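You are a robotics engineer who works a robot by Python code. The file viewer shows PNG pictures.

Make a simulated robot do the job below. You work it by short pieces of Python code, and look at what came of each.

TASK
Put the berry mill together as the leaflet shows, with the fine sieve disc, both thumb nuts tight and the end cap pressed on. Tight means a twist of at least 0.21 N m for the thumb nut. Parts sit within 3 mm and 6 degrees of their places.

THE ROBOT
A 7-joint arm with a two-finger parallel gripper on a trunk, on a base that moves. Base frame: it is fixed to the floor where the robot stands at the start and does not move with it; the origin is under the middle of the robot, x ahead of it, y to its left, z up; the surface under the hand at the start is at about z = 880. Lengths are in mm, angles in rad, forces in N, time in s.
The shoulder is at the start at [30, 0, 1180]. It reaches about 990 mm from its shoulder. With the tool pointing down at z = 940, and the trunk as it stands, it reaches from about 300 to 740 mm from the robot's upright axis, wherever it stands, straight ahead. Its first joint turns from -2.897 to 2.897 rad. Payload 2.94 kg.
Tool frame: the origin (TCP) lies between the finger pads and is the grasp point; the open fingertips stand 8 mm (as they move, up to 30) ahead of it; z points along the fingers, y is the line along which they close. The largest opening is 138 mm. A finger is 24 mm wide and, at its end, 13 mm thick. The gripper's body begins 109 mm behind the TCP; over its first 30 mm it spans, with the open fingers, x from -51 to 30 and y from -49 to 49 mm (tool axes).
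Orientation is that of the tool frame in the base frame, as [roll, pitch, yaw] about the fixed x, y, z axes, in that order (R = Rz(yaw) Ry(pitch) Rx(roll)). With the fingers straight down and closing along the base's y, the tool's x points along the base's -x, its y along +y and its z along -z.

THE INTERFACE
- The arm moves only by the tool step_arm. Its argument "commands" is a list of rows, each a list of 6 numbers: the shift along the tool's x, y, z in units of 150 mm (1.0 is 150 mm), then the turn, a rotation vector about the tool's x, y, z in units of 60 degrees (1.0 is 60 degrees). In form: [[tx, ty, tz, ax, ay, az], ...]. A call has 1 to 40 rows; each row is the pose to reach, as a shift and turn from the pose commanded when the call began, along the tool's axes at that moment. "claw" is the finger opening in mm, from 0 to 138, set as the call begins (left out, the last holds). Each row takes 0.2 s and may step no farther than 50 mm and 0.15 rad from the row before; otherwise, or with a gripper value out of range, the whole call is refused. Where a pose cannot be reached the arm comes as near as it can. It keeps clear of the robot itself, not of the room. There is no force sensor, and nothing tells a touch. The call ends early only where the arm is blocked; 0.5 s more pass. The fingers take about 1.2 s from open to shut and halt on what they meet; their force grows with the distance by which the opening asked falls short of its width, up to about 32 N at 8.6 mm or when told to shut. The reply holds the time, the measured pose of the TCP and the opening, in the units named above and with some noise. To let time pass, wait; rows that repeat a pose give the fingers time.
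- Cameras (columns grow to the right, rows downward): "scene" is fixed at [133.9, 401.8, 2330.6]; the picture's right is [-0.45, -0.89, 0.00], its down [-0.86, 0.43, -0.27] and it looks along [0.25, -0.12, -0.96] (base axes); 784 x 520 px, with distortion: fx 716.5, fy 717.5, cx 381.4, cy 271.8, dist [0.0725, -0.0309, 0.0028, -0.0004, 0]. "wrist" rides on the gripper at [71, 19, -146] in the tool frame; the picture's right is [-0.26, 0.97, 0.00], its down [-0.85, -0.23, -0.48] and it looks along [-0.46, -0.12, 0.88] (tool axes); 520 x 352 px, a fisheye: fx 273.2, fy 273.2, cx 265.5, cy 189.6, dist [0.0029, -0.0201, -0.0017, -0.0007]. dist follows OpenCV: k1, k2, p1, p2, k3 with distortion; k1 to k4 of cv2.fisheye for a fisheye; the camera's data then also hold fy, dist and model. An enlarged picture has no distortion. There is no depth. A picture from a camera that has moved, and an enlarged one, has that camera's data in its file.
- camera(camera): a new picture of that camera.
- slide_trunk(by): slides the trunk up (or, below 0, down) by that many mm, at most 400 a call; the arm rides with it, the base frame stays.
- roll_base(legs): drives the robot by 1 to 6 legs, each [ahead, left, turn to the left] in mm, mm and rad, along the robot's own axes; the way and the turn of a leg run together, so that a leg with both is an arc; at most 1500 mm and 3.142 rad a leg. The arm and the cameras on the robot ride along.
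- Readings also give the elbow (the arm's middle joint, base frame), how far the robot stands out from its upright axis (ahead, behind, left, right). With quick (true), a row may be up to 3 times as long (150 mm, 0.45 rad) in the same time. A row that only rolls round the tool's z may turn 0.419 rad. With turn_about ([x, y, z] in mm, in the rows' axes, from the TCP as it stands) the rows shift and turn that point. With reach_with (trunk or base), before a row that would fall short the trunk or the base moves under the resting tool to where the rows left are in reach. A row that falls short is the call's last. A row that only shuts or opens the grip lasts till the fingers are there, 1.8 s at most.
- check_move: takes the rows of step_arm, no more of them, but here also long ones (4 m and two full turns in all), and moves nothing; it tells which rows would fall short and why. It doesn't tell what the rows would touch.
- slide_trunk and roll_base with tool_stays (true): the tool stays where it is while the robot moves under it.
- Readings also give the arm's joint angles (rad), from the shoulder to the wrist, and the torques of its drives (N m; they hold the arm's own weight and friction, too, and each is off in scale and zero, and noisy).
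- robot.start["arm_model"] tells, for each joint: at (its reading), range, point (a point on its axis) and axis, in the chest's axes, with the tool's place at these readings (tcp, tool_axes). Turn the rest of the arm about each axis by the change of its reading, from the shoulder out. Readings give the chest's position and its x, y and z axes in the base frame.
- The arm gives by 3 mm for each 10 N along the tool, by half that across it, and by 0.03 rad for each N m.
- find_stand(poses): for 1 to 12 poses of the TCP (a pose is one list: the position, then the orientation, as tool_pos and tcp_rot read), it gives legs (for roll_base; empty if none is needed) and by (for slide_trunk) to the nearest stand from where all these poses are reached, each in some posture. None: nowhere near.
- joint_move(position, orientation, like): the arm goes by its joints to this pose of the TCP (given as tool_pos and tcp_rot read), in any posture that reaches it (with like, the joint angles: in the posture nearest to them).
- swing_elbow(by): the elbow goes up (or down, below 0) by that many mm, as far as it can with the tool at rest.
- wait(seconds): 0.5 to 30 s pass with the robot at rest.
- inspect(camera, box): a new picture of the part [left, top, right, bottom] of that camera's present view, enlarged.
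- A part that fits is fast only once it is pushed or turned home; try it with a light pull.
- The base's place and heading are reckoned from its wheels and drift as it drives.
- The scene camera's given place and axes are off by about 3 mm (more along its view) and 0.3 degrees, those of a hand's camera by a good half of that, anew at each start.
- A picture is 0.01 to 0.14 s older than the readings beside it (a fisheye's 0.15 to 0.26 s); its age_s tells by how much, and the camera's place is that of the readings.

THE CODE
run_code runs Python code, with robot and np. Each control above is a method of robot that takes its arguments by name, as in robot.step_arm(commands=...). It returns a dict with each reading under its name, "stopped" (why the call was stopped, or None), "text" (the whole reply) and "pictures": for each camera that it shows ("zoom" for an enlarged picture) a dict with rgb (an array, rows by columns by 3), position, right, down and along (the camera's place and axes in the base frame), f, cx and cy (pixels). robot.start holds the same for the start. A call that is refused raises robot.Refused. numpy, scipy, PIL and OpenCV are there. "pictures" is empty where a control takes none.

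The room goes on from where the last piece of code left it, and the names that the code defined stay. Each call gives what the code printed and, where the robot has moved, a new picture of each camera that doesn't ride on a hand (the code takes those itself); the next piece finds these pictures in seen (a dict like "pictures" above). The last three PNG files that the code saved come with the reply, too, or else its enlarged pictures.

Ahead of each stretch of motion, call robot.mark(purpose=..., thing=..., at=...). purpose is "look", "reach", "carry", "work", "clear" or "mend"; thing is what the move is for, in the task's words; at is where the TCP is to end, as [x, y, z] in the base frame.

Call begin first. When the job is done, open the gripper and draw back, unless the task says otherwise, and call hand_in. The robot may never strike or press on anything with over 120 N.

Request:
begin()

```text
The code runs in /workdir/runs/start0.
t: 0.0
tool_pos: [410.1, 138.1, 1176.8]
tcp_rot: [-3.14, 0.0, -3.141]
width: 138.3
joint angles: [-0.569, 0.084, -0.236, 1.84, 0.021, 1.22, 0.326]
joint torques: [0.06, -13.73, -0.71, -8.03, -0.12, 0.0, 0.06]
elbow: [87.2, 27.7, 1537.5]
trunk travel left (down, up): [-400.0, 54.0]
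robot x, y, heading: [-1.2, -3.0, -0.003]
stands out: [461.0, 283.0, 283.0, 283.0]
chest position: [0.2, -1.1, 1180.5]
chest axes: [[1.0, 0.0, 0.0], [0.0, 1.0, 0.0], [0.0, 0.0, 1.0]]
at 0 s; pictures: scene
```

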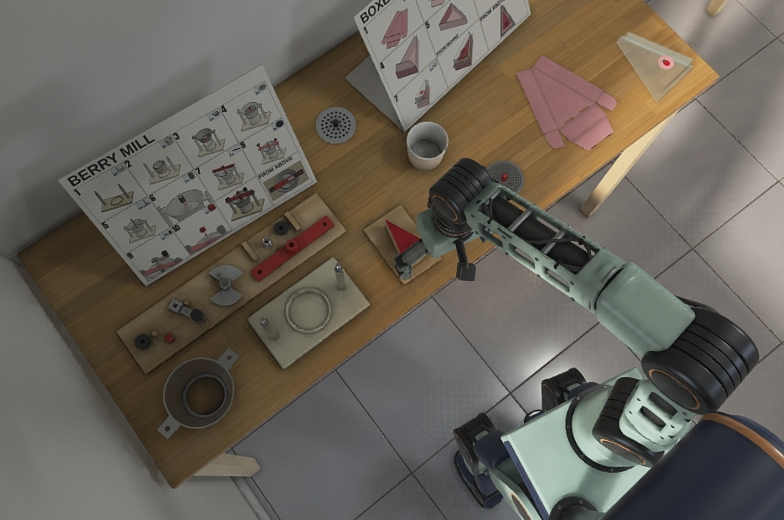

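```python
from PIL import Image
import cv2
print(robot.start.keys())
print(robot.start['arm_model'])
def zoom(cam, box, name):
    r = robot.inspect(camera=cam, box=box)
    p = r['pictures']['zoom']
    Image.fromarray(p['rgb']).save(name)
    return p
p=zoom('scene',[50,55,330,295],'a.png')
print(p['rgb'].shape, {k:v for k,v in p.items() if k!='rgb'})
p=zoom('scene',[105,185,385,445],'b.png')
r=robot.camera(camera='wrist'); Image.fromarray(r['pictures']['wrist']['rgb']).save('c.png')
print({k:v for k,v in r['pictures']['wrist'].items() if k!='rgb'})
```

```text
dict_keys(['stopped', 'text', 't', 'tool_pos', 'tcp_rot', 'width', 'joint angles', 'joint torques', 'elbow', 'trunk travel left (down, up)', 'robot x, y, heading', 'stands out', 'chest position', 'chest axes', 'pictures', 'arm_model'])
{'at': [-0.56863, 0.08447, -0.23579, 1.83905, 0.02112, 1.22033, 0.32638], 'range': [[-2.86234, 2.86234], [-1.46608, 2.05949], [-2.56563, 2.56563], [0.03491, 2.56563], [-2.86234, 2.86234], [-2.00713, 2.00713], [-3.00197, 3.00197]], 'point': [[30.0, 0.0, -140.0], [30.0, 0.0, 0.0], [37.7, 4.9, 107.6], [87.8, 27.5, 355.9], [198.4, 65.6, 349.6], [410.1, 137.3, 267.9], [410.1, 137.3, 197.9]], 'axis': [[0.0, 0.0, -1.0], [-0.5384, 0.8427, 0.0], [0.0711, 0.0454, 0.9964], [-0.3274, 0.9447, -0.0197], [0.8896, 0.3012, -0.3433], [-0.3206, 0.9472, 0.0001], [0.0, 0.0001, -1.0]], 'slides': [False, False, False, False, False, False, False], 'tcp': [410.1, 137.4, -4.1], 'tool_axes': [[-1.0, 0.0, 0.0], [0.0, 1.0, 0.0001], [0.0, 0.0001, -1.0]]}
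(521, 784, 3) {'position': array([ 133.9,  401.8, 2330.6]), 'right': array([-0.4473, -0.8944,  0.    ]), 'down': array([-0.8601,  0.4302, -0.274 ]), 'along': array([ 0.2451, -0.1226, -0.9617]), 'f': 1562.2, 'cx': 803.7, 'cy': 470.1, 'age_s': 0.087}
{'position': array([ 338.9,  158. , 1321.3]), 'right': array([2.622e-01, 9.650e-01, 7.000e-04]), 'down': array([ 0.8482, -0.2308,  0.4768]), 'along': array([ 0.4602, -0.1245, -0.879 ]), 'f': 273.2, 'cx': 265.5, 'cy': 189.6, 'fy': 273.2, 'dist': array([ 0.0029, -0.0201, -0.0017, -0.0007]), 'model': 'fisheye', 'age_s': 0.199}
at 0 s; pictures: a.png, b.png, c.png
```

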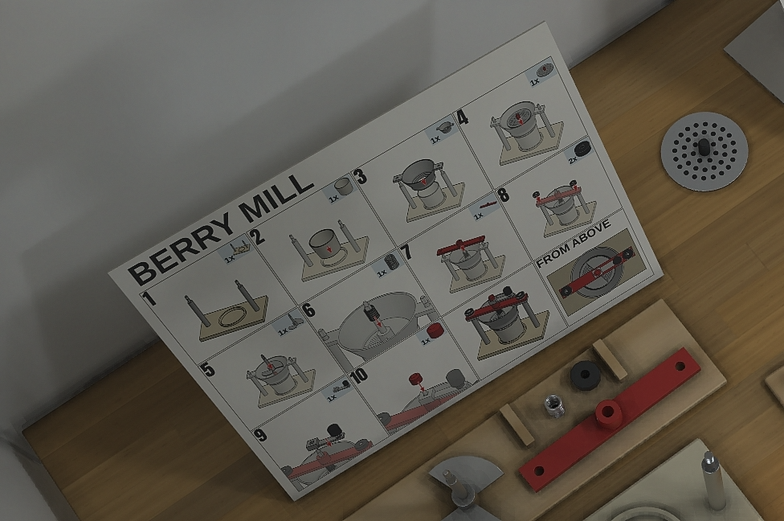

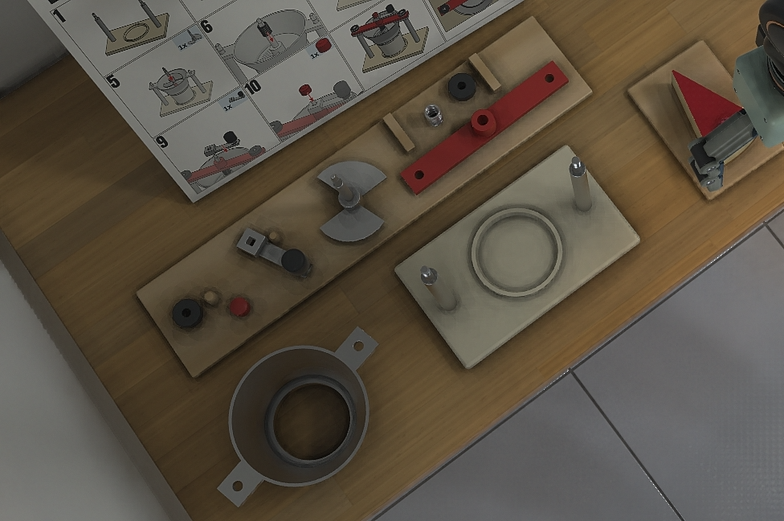

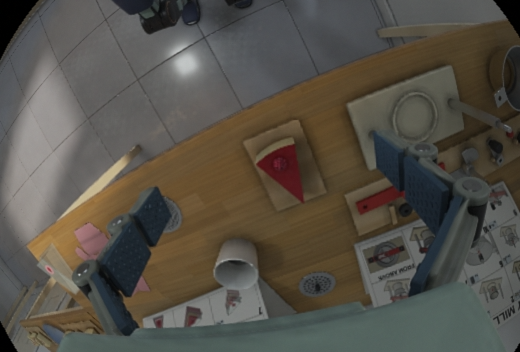

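```python
def big(cam, box, name, s=1.6):
    r = robot.inspect(camera=cam, box=box)
    p = r['pictures']['zoom']
    im=Image.fromarray(p['rgb']); im=im.resize((int(im.width*s),int(im.height*s)),Image.LANCZOS); im.save(name)
    return p
p=big('scene',[70,150,200,240],'a.png')
p=big('scene',[160,85,290,175],'b.png')
p=big('scene',[110,200,240,290],'c.png')
```

```text
at 0 s; pictures: a.png, b.png, c.png
```

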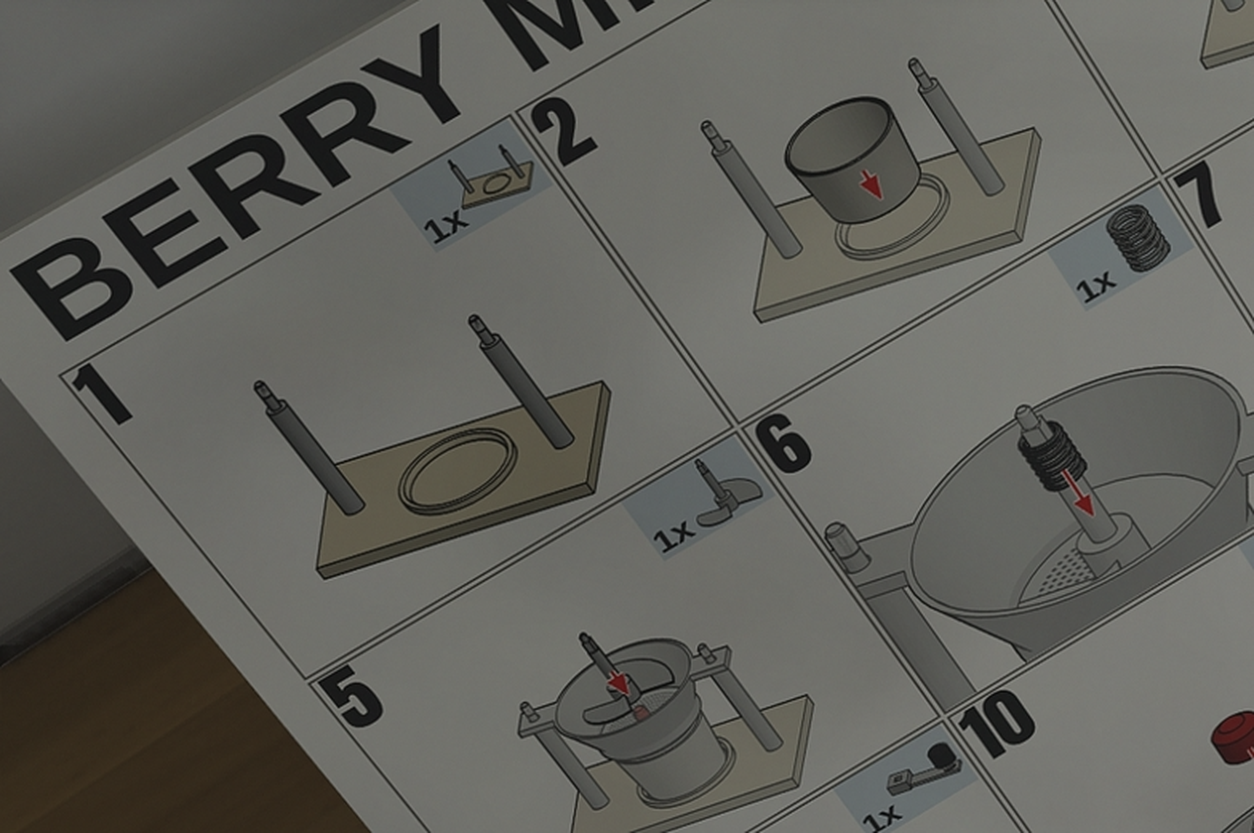

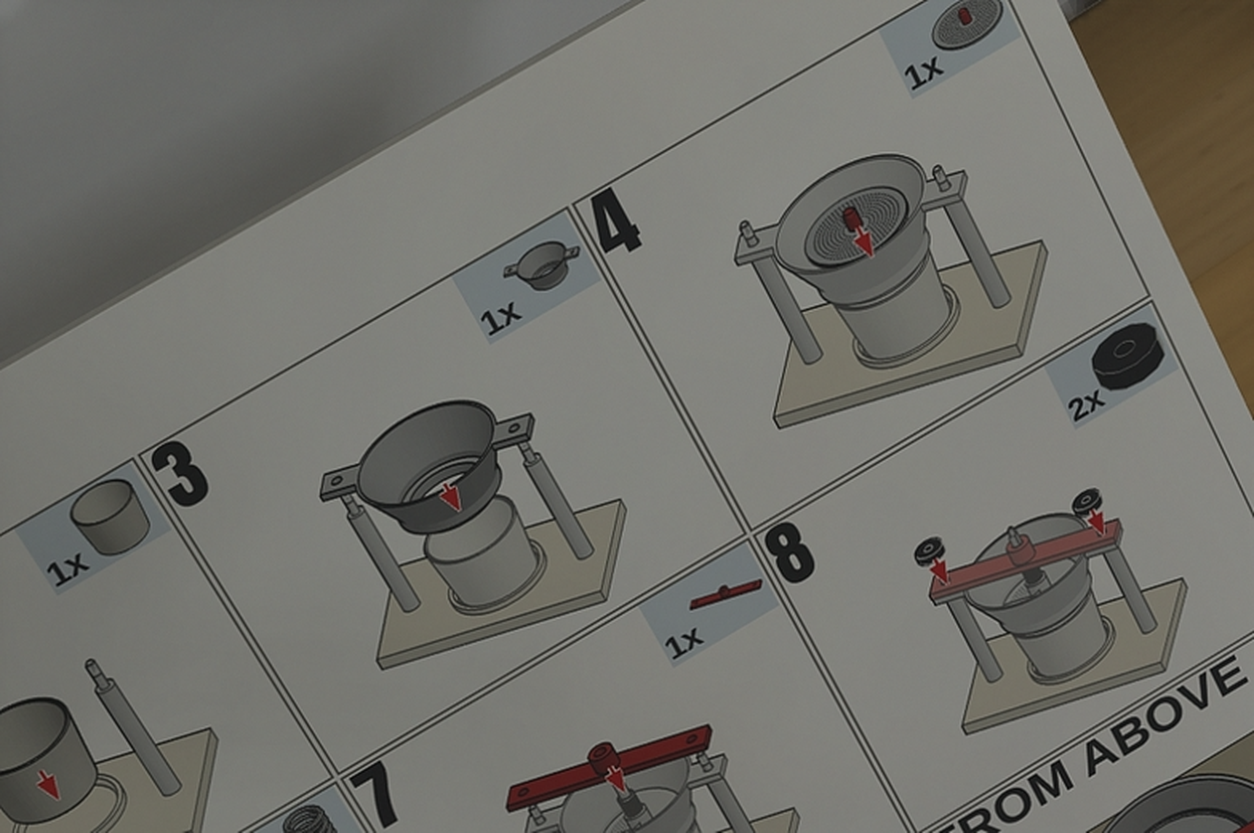

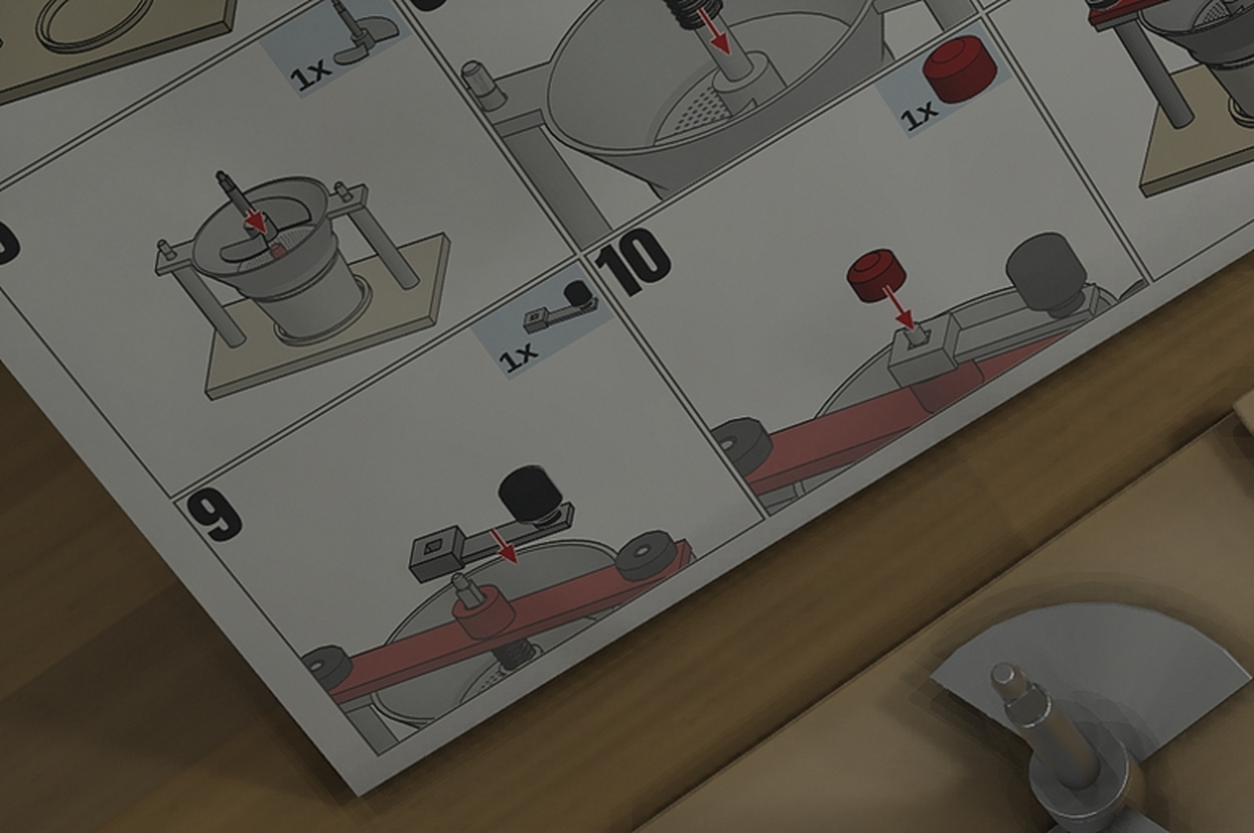

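```python
p=big('scene',[200,135,330,225],'a.png')
p=big('scene',[300,90,460,190],'b.png')
p=big('scene',[440,130,570,220],'c.png')
```

```text
at 0 s; pictures: a.png, b.png, c.png
```

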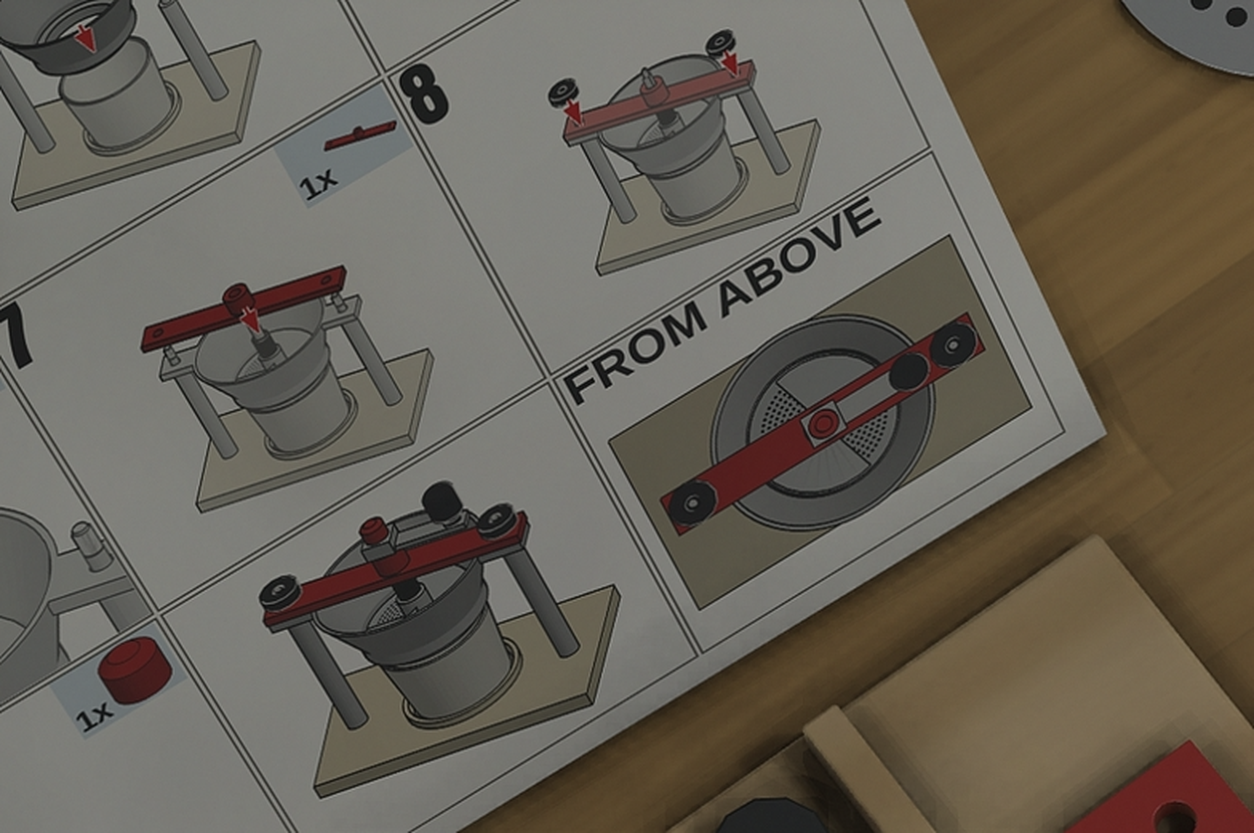

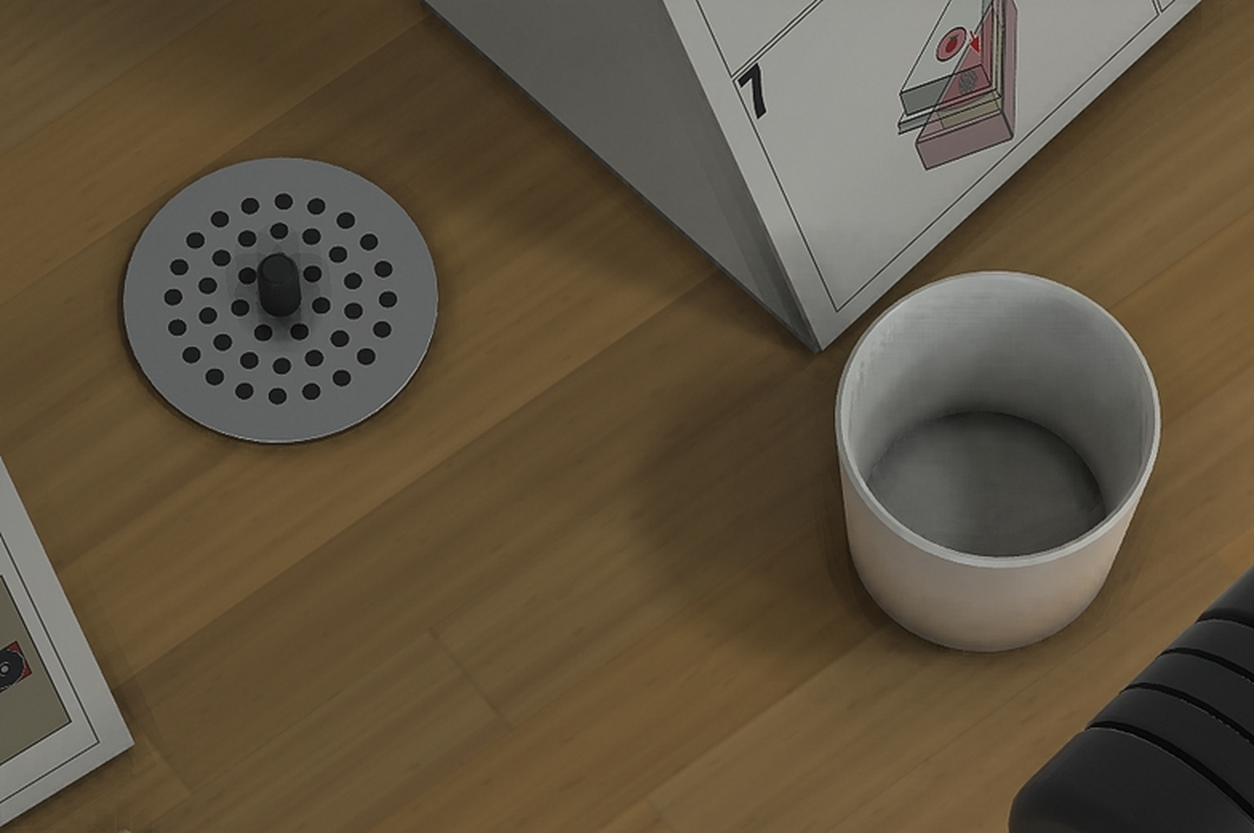

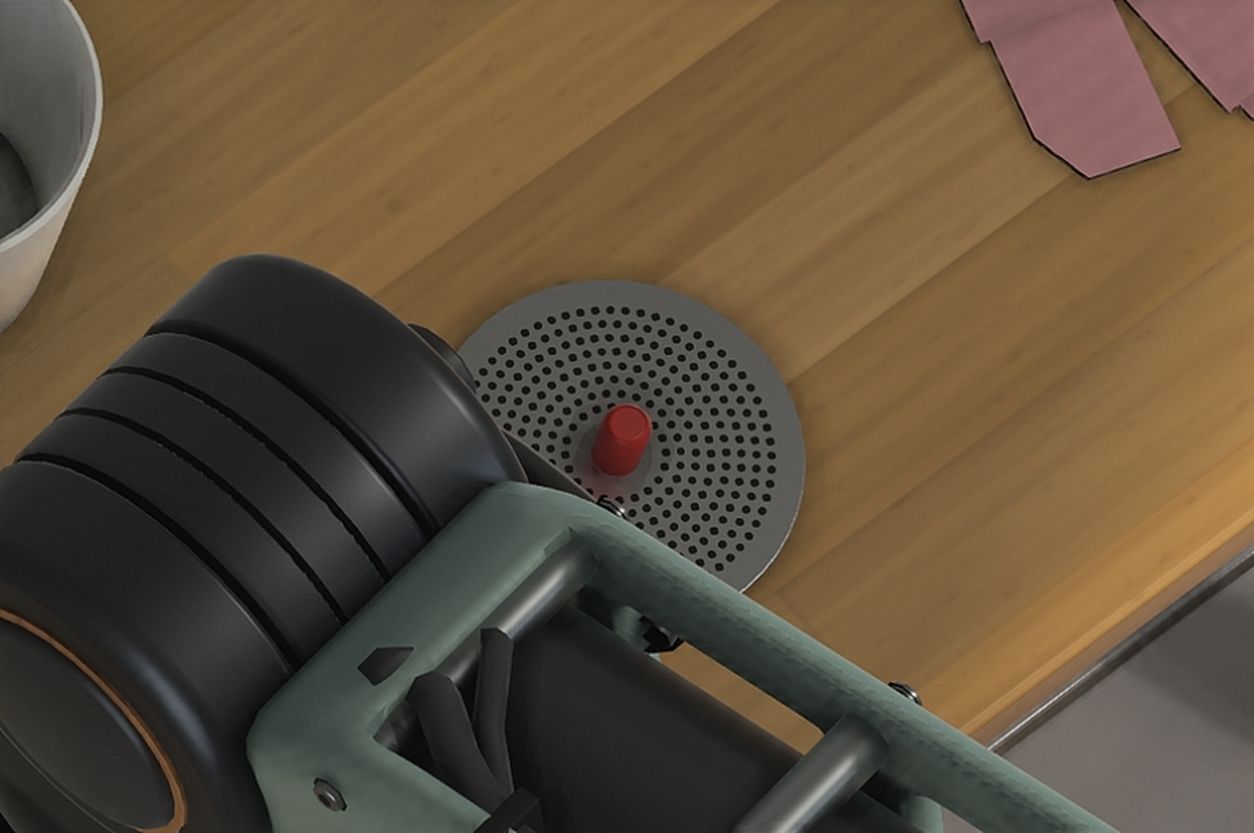

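```python
pA=big('scene',[115,275,235,375],'a.png')
pB=big('scene',[225,190,355,290],'b.png')
pC=big('scene',[235,245,385,375],'c.png')
```

```text
at 0 s; pictures: a.png, b.png, c.png
```

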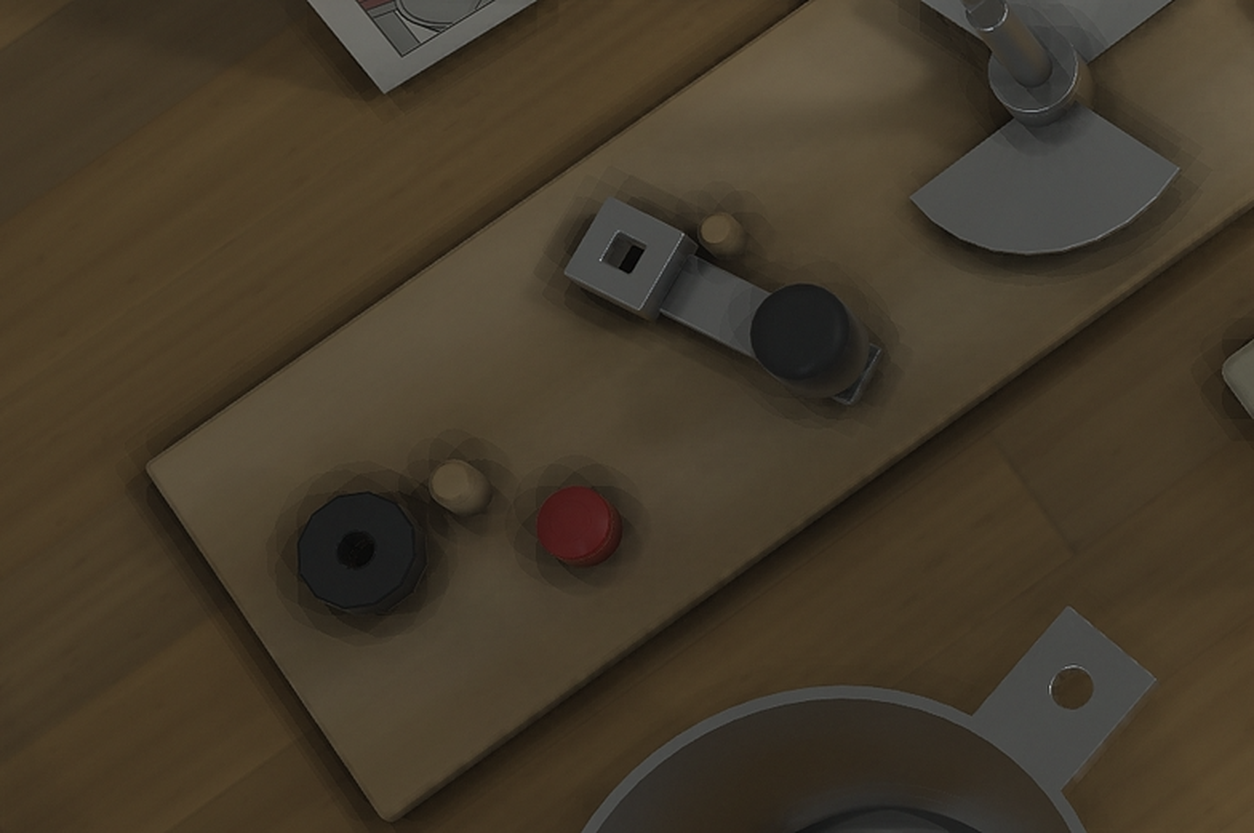

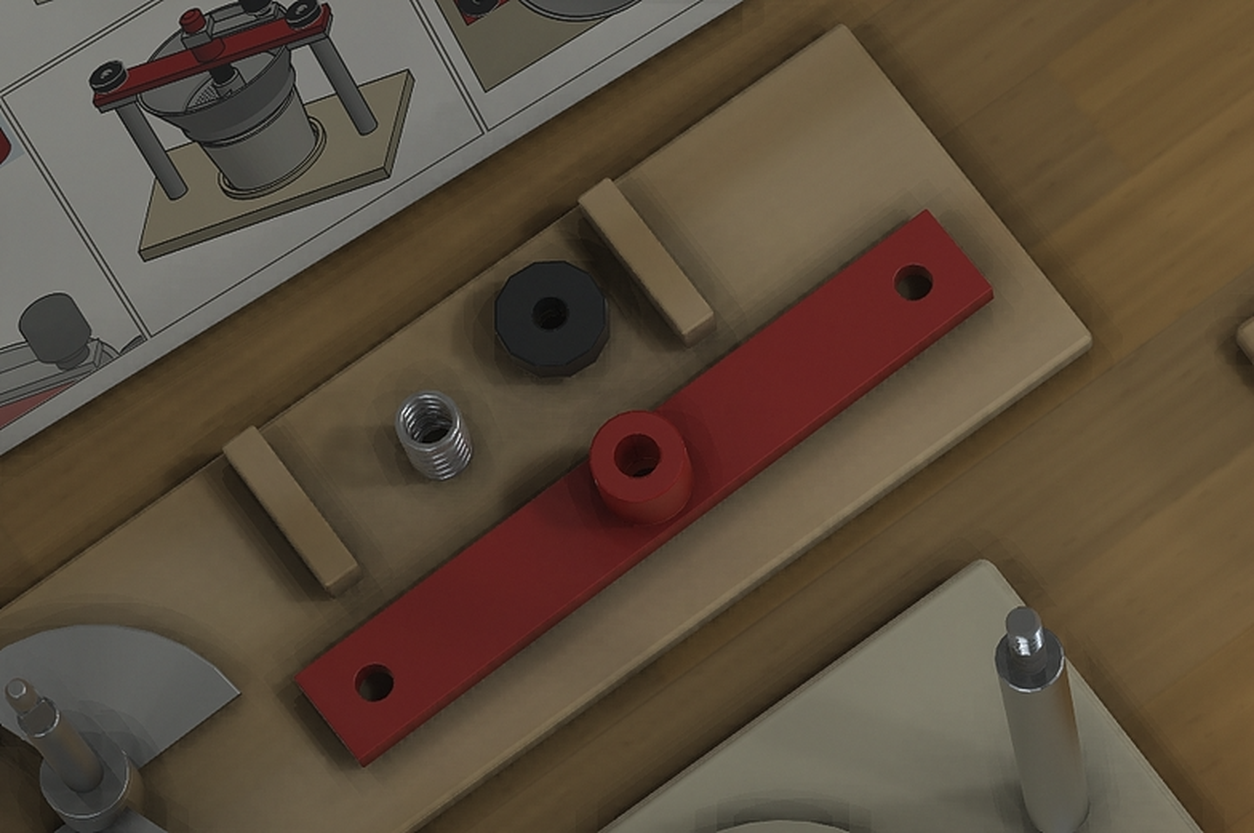

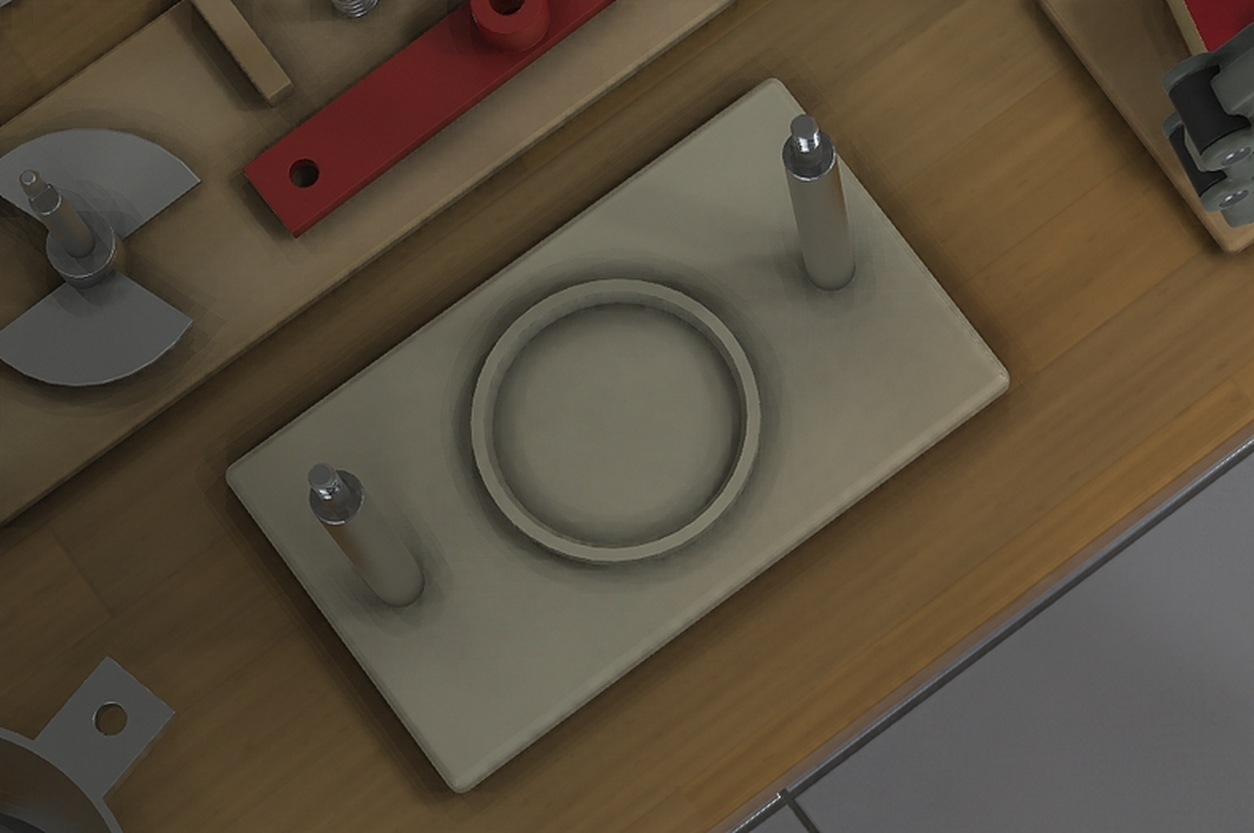

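```python
pD=big('scene',[140,340,260,445],'a.png')
pE=big('scene',[190,255,265,315],'b.png')
pF=big('scene',[125,290,215,360],'c.png')
```

```text
at 0 s; pictures: a.png, b.png, c.png
```

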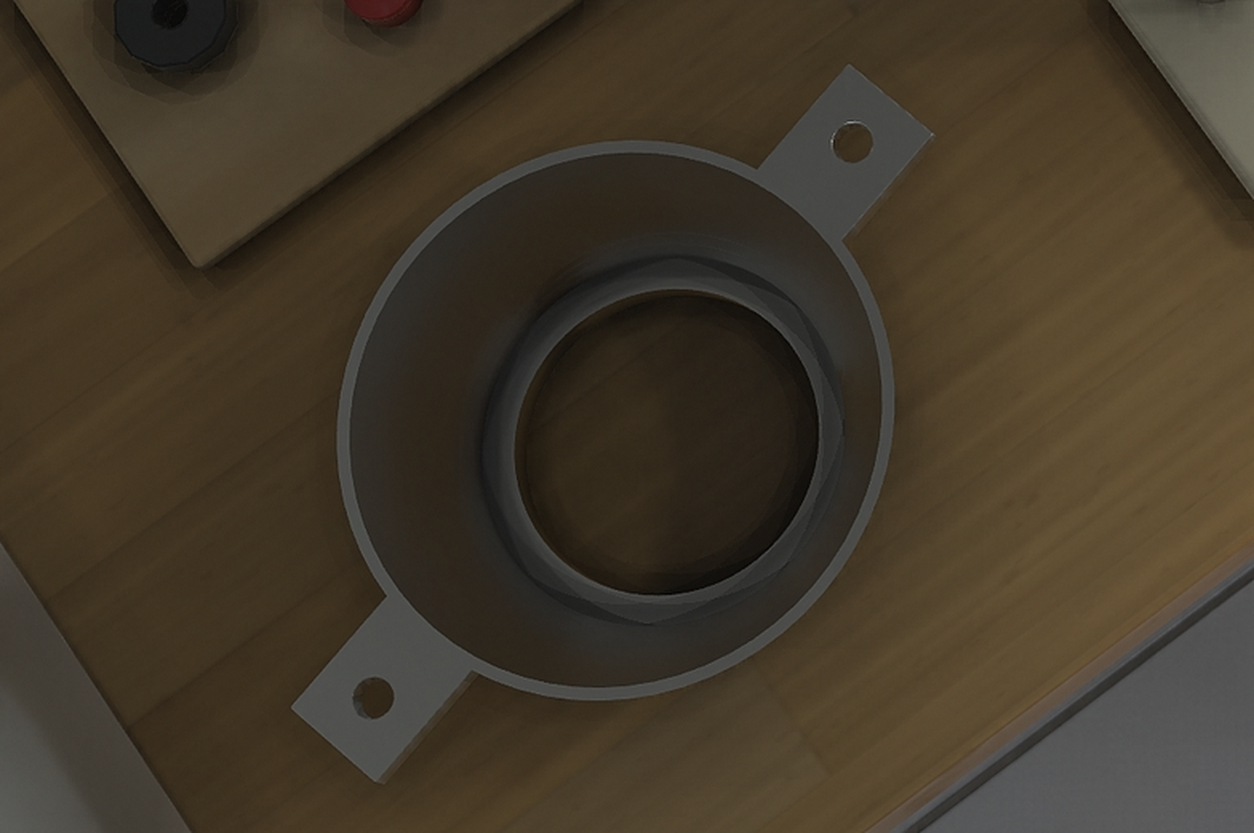

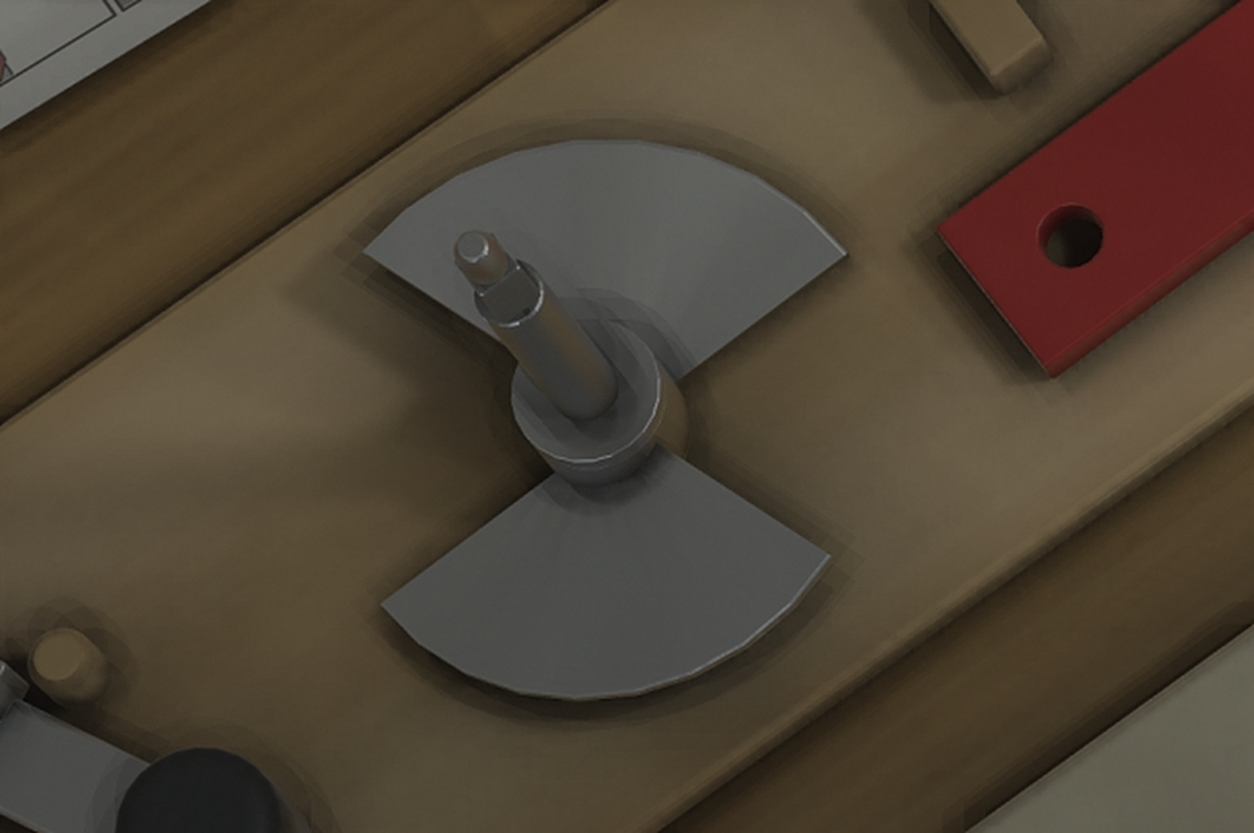

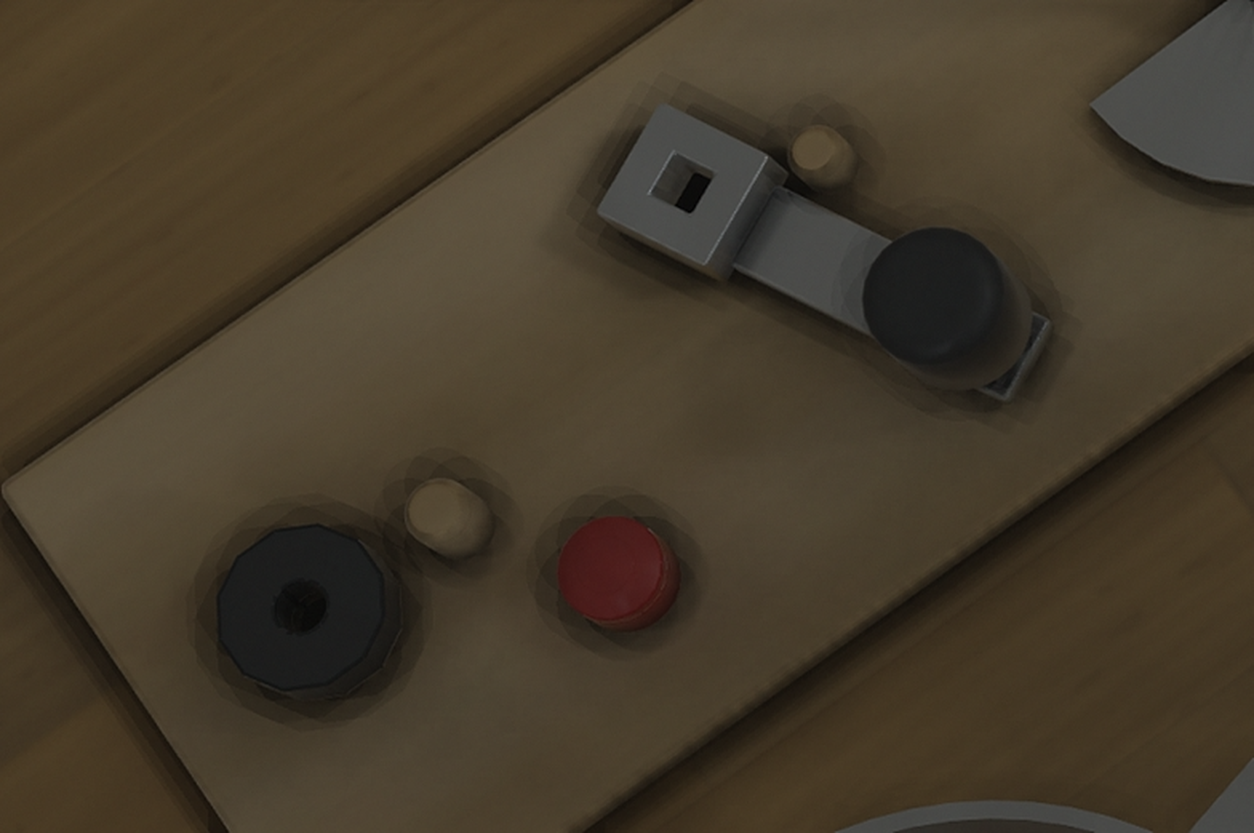

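```python
from scipy.spatial.transform import Rotation as Rot
from scipy.optimize import least_squares
np.set_printoptions(precision=2, suppress=True, linewidth=160)
S=1.6
def ray(p,u,v,s=S):
    u=(u+0.5)/s-0.5; v=(v+0.5)/s-0.5
    if p.get('model')=='fisheye':
        K=np.array([[p['f'],0,p['cx']],[0,p['fy'],p['cy']],[0,0,1.]])
        x,y=cv2.fisheye.undistortPoints(np.array([[[u,v]]],float),K,np.array(p['dist']))[0,0]
    elif 'dist' in p and np.any(p['dist']):
        K=np.array([[p['f'],0,p['cx']],[0,p['fy'],p['cy']],[0,0,1.]])
        x,y=cv2.undistortPoints(np.array([[[u,v]]],float),K,np.array(p['dist']))[0,0]
    else:
        x=(u-p['cx'])/p['f']; y=(v-p['cy'])/p['f']
    d=x*np.array(p['right'])+y*np.array(p['down'])+np.array(p['along'])
    return np.array(p['position'],float), d/np.linalg.norm(d)
def onz(p,u,v,z,s=S):
    o,d=ray(p,u,v,s); return o+d*(z-o[2])/d[2]
def proj(p,X,s=S):
    X=np.atleast_2d(X)-p['position']
    c=np.stack([X@p['right'],X@p['down'],X@p['along']],1)
    if p.get('model')=='fisheye':
        K=np.array([[p['f'],0,p['cx']],[0,p['fy'],p['cy']],[0,0,1.]])
        uv=cv2.fisheye.projectPoints(c.reshape(-1,1,3),np.zeros(3),np.zeros(3),K,np.array(p['dist']))[0][:,0]
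    elif 'dist' in p and np.any(p['dist']):
        K=np.array([[p['f'],0,p['cx']],[0,p['fy'],p['cy']],[0,0,1.]])
        uv=cv2.projectPoints(c.reshape(-1,1,3),np.zeros(3),np.zeros(3),K,np.array(p['dist']))[0][:,0]
    else:
        uv=np.stack([c[:,0]/c[:,2]*p['f']+p['cx'],c[:,1]/c[:,2]*p['f']+p['cy']],1)
    return (uv+0.5)*s-0.5
def tri(*obs):
    A=np.zeros((3,3));b=np.zeros(3);rs=[]
    for p,u,v in obs:
        o,d=ray(p,u,v); M=np.eye(3)-np.outer(d,d);A+=M;b+=M@o;rs.append((o,M))
    X=np.linalg.solve(A,b)
    return X,[round(float(np.linalg.norm(M@(X-o))),2) for o,M in rs]
def big(cam, box, name, s=1.6, gain=None):
    r = robot.inspect(camera=cam, box=[int(b) for b in box])
    p = r['pictures']['zoom']
    a=p['rgb'].astype(float)
    if gain is None: gain=min(2.5,235/np.percentile(a,99))
    im=Image.fromarray(np.clip(a*gain,0,255).astype('uint8')); 
    im=Image.fromarray(cv2.resize(np.array(im),None,fx=s,fy=s,interpolation=cv2.INTER_CUBIC))
    if name: im.save(name)
    p['im']=np.array(im)
    return p
w1=big('wrist',[340,55,490,175],'a.png')
print(w1['rgb'].shape,{k:v for k,v in w1.items() if k not in('rgb','im')})
w2=big('wrist',[190,225,340,310],'b.png')
w3=big('wrist',[420,30,520,190],'c.png')
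print(w3['rgb'].shape,{k:v for k,v in w3.items() if k not in('rgb','im')})
```

```text
(520, 520, 3) {'position': array([ 338.9,  158. , 1321.3]), 'right': array([0.26, 0.96, 0.  ]), 'down': array([ 0.85, -0.23,  0.48]), 'along': array([ 0.46, -0.12, -0.88]), 'f': 527.7, 'cx': -147.8, 'cy': 474.4, 'age_s': 0.199}
(520, 520, 3) {'position': array([ 338.9,  158. , 1321.3]), 'right': array([0.26, 0.96, 0.  ]), 'down': array([ 0.85, -0.23,  0.48]), 'along': array([ 0.46, -0.12, -0.88]), 'f': 242.2, 'cx': 0.4, 'cy': 519.2, 'age_s': 0.199}
at 0 s; pictures: a.png, b.png, c.png
```

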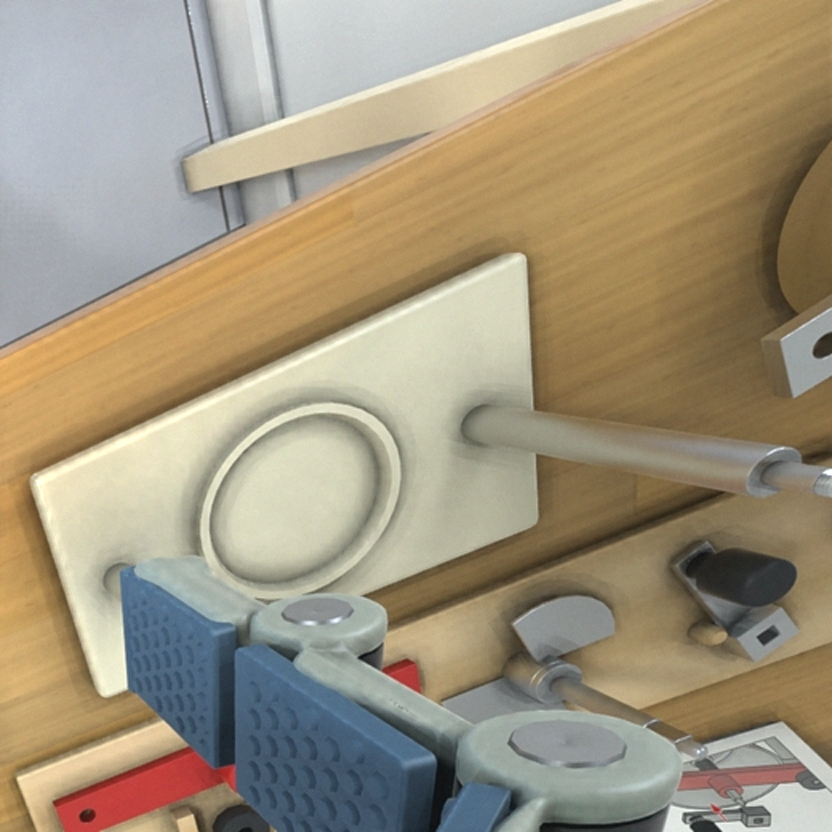

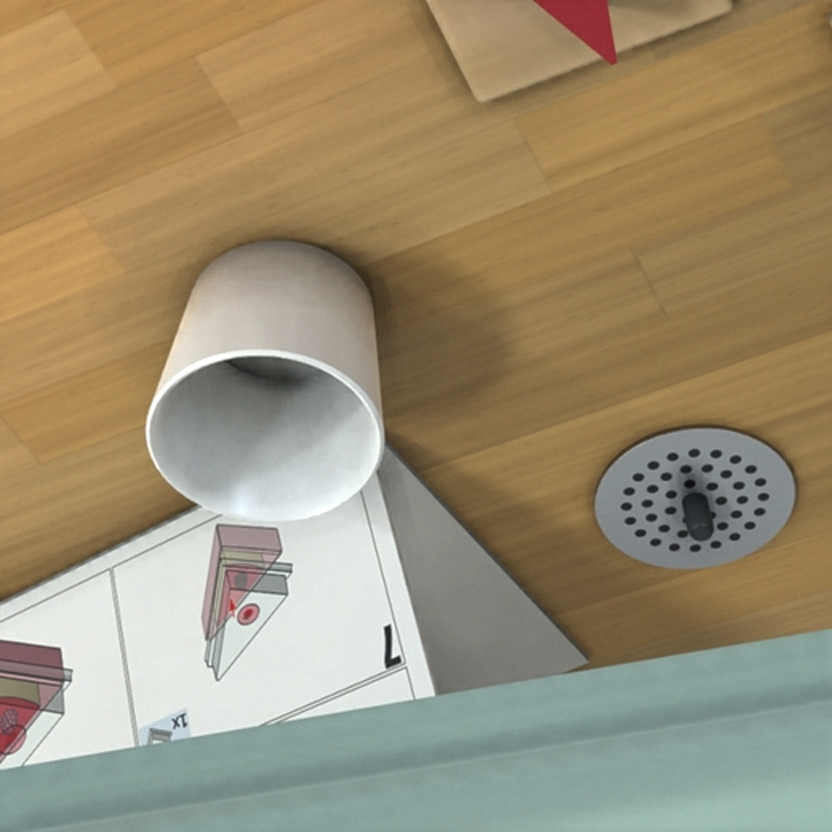

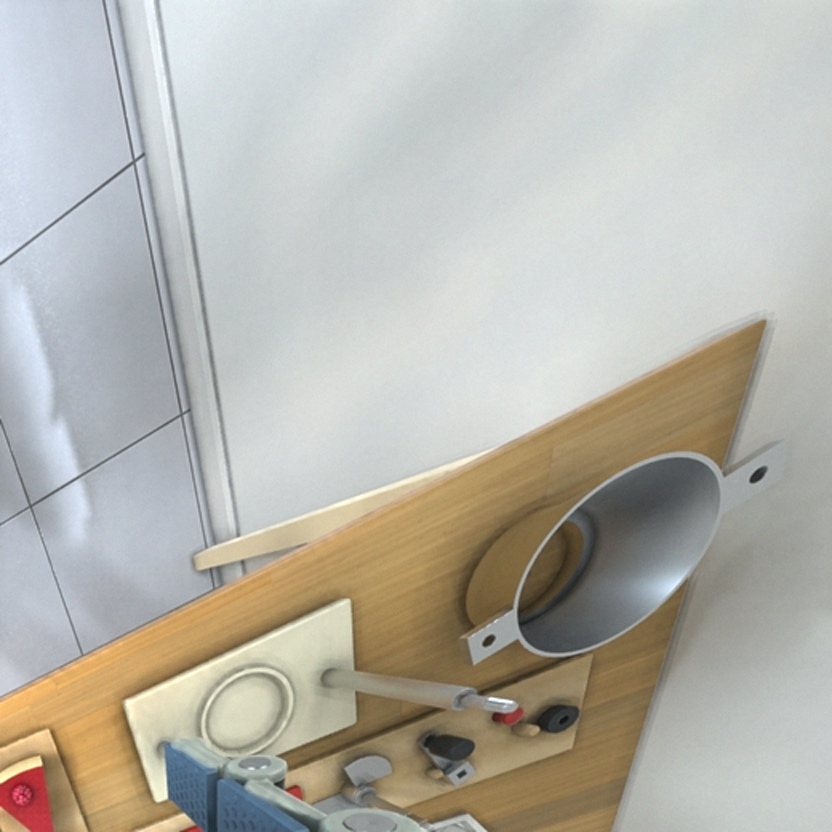

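```python
sc=big('scene',[300,90,460,190],None)
sd=big('scene',[440,130,570,220],None)
print('stand corners')
for a,b in [((458,790),(524,255)),((1007,378),(34,478)),((229,475),(537,521)),((775,80),(106,695))]:
    print(tri((pC,*a),(w1,*b)))
print('stud L top',tri((pC,321,473),(w3,512,705)))
print('post L shoulder',tri((pC,336,497),(w1,776,472)))
print('post L foot',tri((pC,398,580),(w1,485,426)))
print('ring',tri((pC,616,420),(w1,301,501)))
print('hopper holes',tri((pD,852,142),(w3,489,640)),tri((pD,372,698),(w3,758,474)))
print('coarse disc',tri((sc,281,299),(w2,695,497)),tri((sc,278,268),(w2,699,531)))
print('cup rim',tri((sc,998,419),(w2,265,435)))
print('crank hole',tri((pF,682,181),(w1,768,635)))
print('crank knob',tri((pF,933,296),(w1,765,577)))
print('rotor tip',tri((pE,473,247),(w1,698,751)))
print('nut L',tri((pF,300,607),(w3,563,719)))
print('bridge hole R',tri((pB,912,283),(w1,87,815)))
print('tray corner',tri((pB,1090,340),(w1,17,773)), tri((pA,388,820),(w3,592,655)),tri((pA,148,467),(w3,575,748)))
print('fine disc',onz(sd,617,447,882),onz(sd,629,423,905))
```

```text
stand corners
(array([408.72, 483.67, 891.86]), [0.18, 0.18])
(array([452.49, 270.06, 875.96]), [1.34, 1.34])
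(array([533.41, 507.16, 892.27]), [0.66, 0.66])
(array([576.79, 293.79, 885.57]), [1.1, 1.1])
stud L top (array([ 475.58,  471.91, 1056.2 ]), [0.6, 0.6])
post L shoulder (array([ 476.02,  472.35, 1026.87]), [0.35, 0.35])
post L foot (array([477.25, 472.76, 896.75]), [0.65, 0.65])
ring (array([491.69, 389.56, 897.67]), [0.79, 0.79])
hopper holes (array([465.22, 565.98, 944.33]), [0.22, 0.22]) (array([393.57, 719.86, 946.41]), [0.29, 0.29])
coarse disc (array([855.19, 151.84, 878.66]), [3.63, 3.63]) (array([855.39, 150.9 , 896.84]), [4.23, 4.23])
cup rim (array([699.26,   5.81, 950.09]), [4.44, 4.44])
crank hole (array([624.49, 626.37, 901.17]), [1.0, 1.0])
crank knob (array([578.54, 593.16, 922.14]), [0.41, 0.41])
rotor tip (array([619.58, 517.48, 985.74]), [1.17, 1.17])
nut L (array([584.07, 712.05, 901.83]), [0.6, 0.6])
bridge hole R (array([653.22, 277.36, 886.37]), [2.43, 2.43])
tray corner (array([623.41, 242.27, 870.78]), [1.48, 1.48]) (array([524.69, 732.01, 888.45]), [1.88, 1.88]) (array([629.86, 751.9 , 891.47]), [1.38, 1.38])
fine disc [ 573.21 -115.83  882.  ] [ 570.24 -113.03  905.  ]
at 0 s; pictures: 020_zoom.png, 021_zoom.png
```

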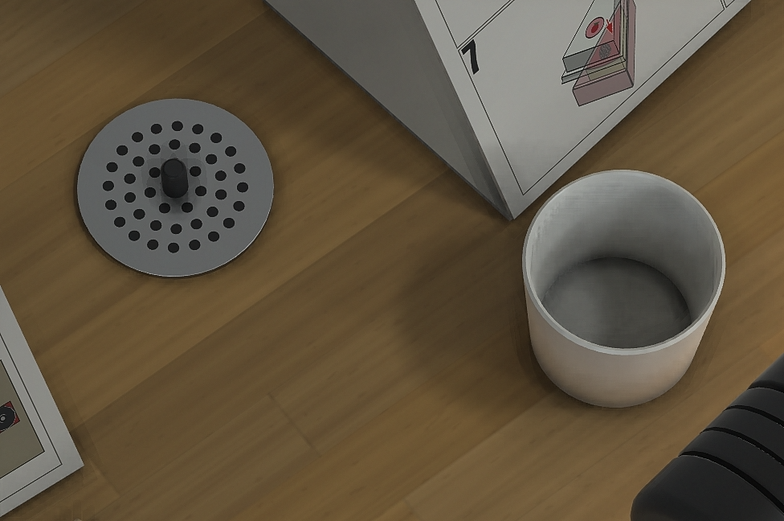

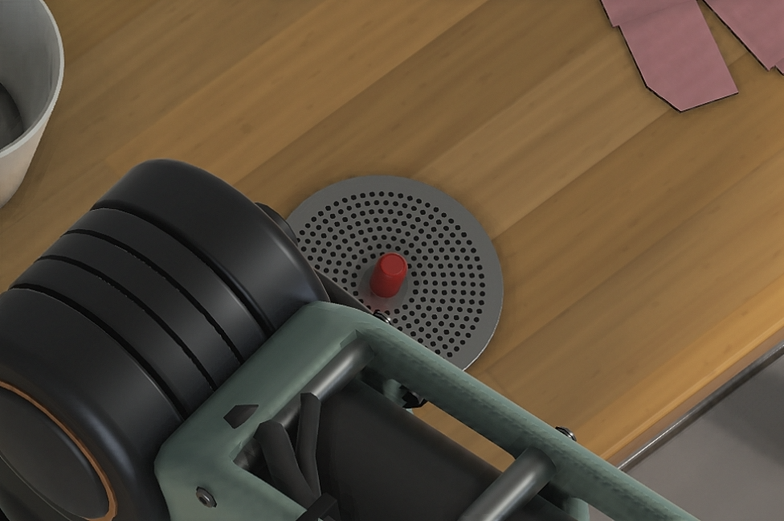

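```python
import time
t0=time.time()
P=[];R_=[]
for i in range(8):
    r=robot.camera(camera='wrist'); p=r['pictures']['wrist']
    P.append(np.r_[p['position'],np.array(p['right'])*1000,np.array(p['along'])*1000])
print(time.time()-t0); print(r.keys()); print(r['text'])
print(np.array(P))
# table edge, leaflets
s0=robot.camera(camera='scene')['pictures']['scene']
print({k:v for k,v in s0.items() if k!='rgb'})
for n,uv in dict(tabFL=(175,488),tabFR=(719,76),tabBL=(18,256),leafBL=(147,286),leafBR=(316,182),l2BL=(404,131),l2b=(528,27)).items():
    print(n,onz(s0,*uv,880,s=1))
def pose(x,y,z,yaw): return [x,y,z,np.pi,0,np.radians(yaw)]
print(robot.find_stand(poses=[pose(573,-116,920,180),pose(584,712,920,180),pose(690,350,920,180),pose(624,626,920,180),pose(429,643,950,110),pose(492,389,1150,101),pose(620,517,1150,180)]))
```

```text
4.25961446762085
dict_keys(['stopped', 'text', 'taken', 'pictures'])
taken
[[ 338.9  158.  1321.3  262.2  965.     0.7  460.2 -124.5 -879. ]
 [ 338.9  158.  1321.3  262.2  965.     0.7  460.2 -124.5 -879. ]
 [ 338.9  158.  1321.3  262.2  965.     0.7  460.2 -124.5 -879. ]
 [ 338.9  158.  1321.3  262.2  965.     0.7  460.2 -124.5 -879. ]
 [ 338.9  158.  1321.3  262.2  965.     0.7  460.2 -124.5 -879. ]
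 [ 338.9  158.  1321.3  262.2  965.     0.7  460.2 -124.5 -879. ]
 [ 338.9  158.  1321.3  262.2  965.     0.7  460.2 -124.5 -879. ]
 [ 338.9  158.  1321.3  262.2  965.     0.7  460.2 -124.5 -879. ]]
{'position': array([ 133.9,  401.8, 2330.6]), 'right': array([-0.45, -0.89,  0.  ]), 'down': array([-0.86,  0.43, -0.27]), 'along': array([ 0.25, -0.12, -0.96]), 'f': 716.5, 'cx': 381.4, 'cy': 271.8, 'fy': 717.5, 'dist': array([ 0.07, -0.03,  0.  , -0.  ,  0.  ]), 'model': 'radial', 'age_s': 0.087}
tabFL [296.42 762.48 880.  ]
tabFR [ 573.86 -665.28  880.  ]
tabBL [873.91 878.45 880.  ]
leafBL [694.42 665.9  880.  ]
leafBR [749.33 253.41 880.  ]
l2BL [772.3  26.2 880. ]
l2b [ 877.96 -349.21  880.  ]
{'stopped': None, 'text': 'legs: [[150.0, 300.0, 0.0]]\nby: 0.0', 'legs': [[150.0, 300.0, 0.0]], 'by': 0.0, 'pictures': {}}
at 0 s; pictures: scene
```

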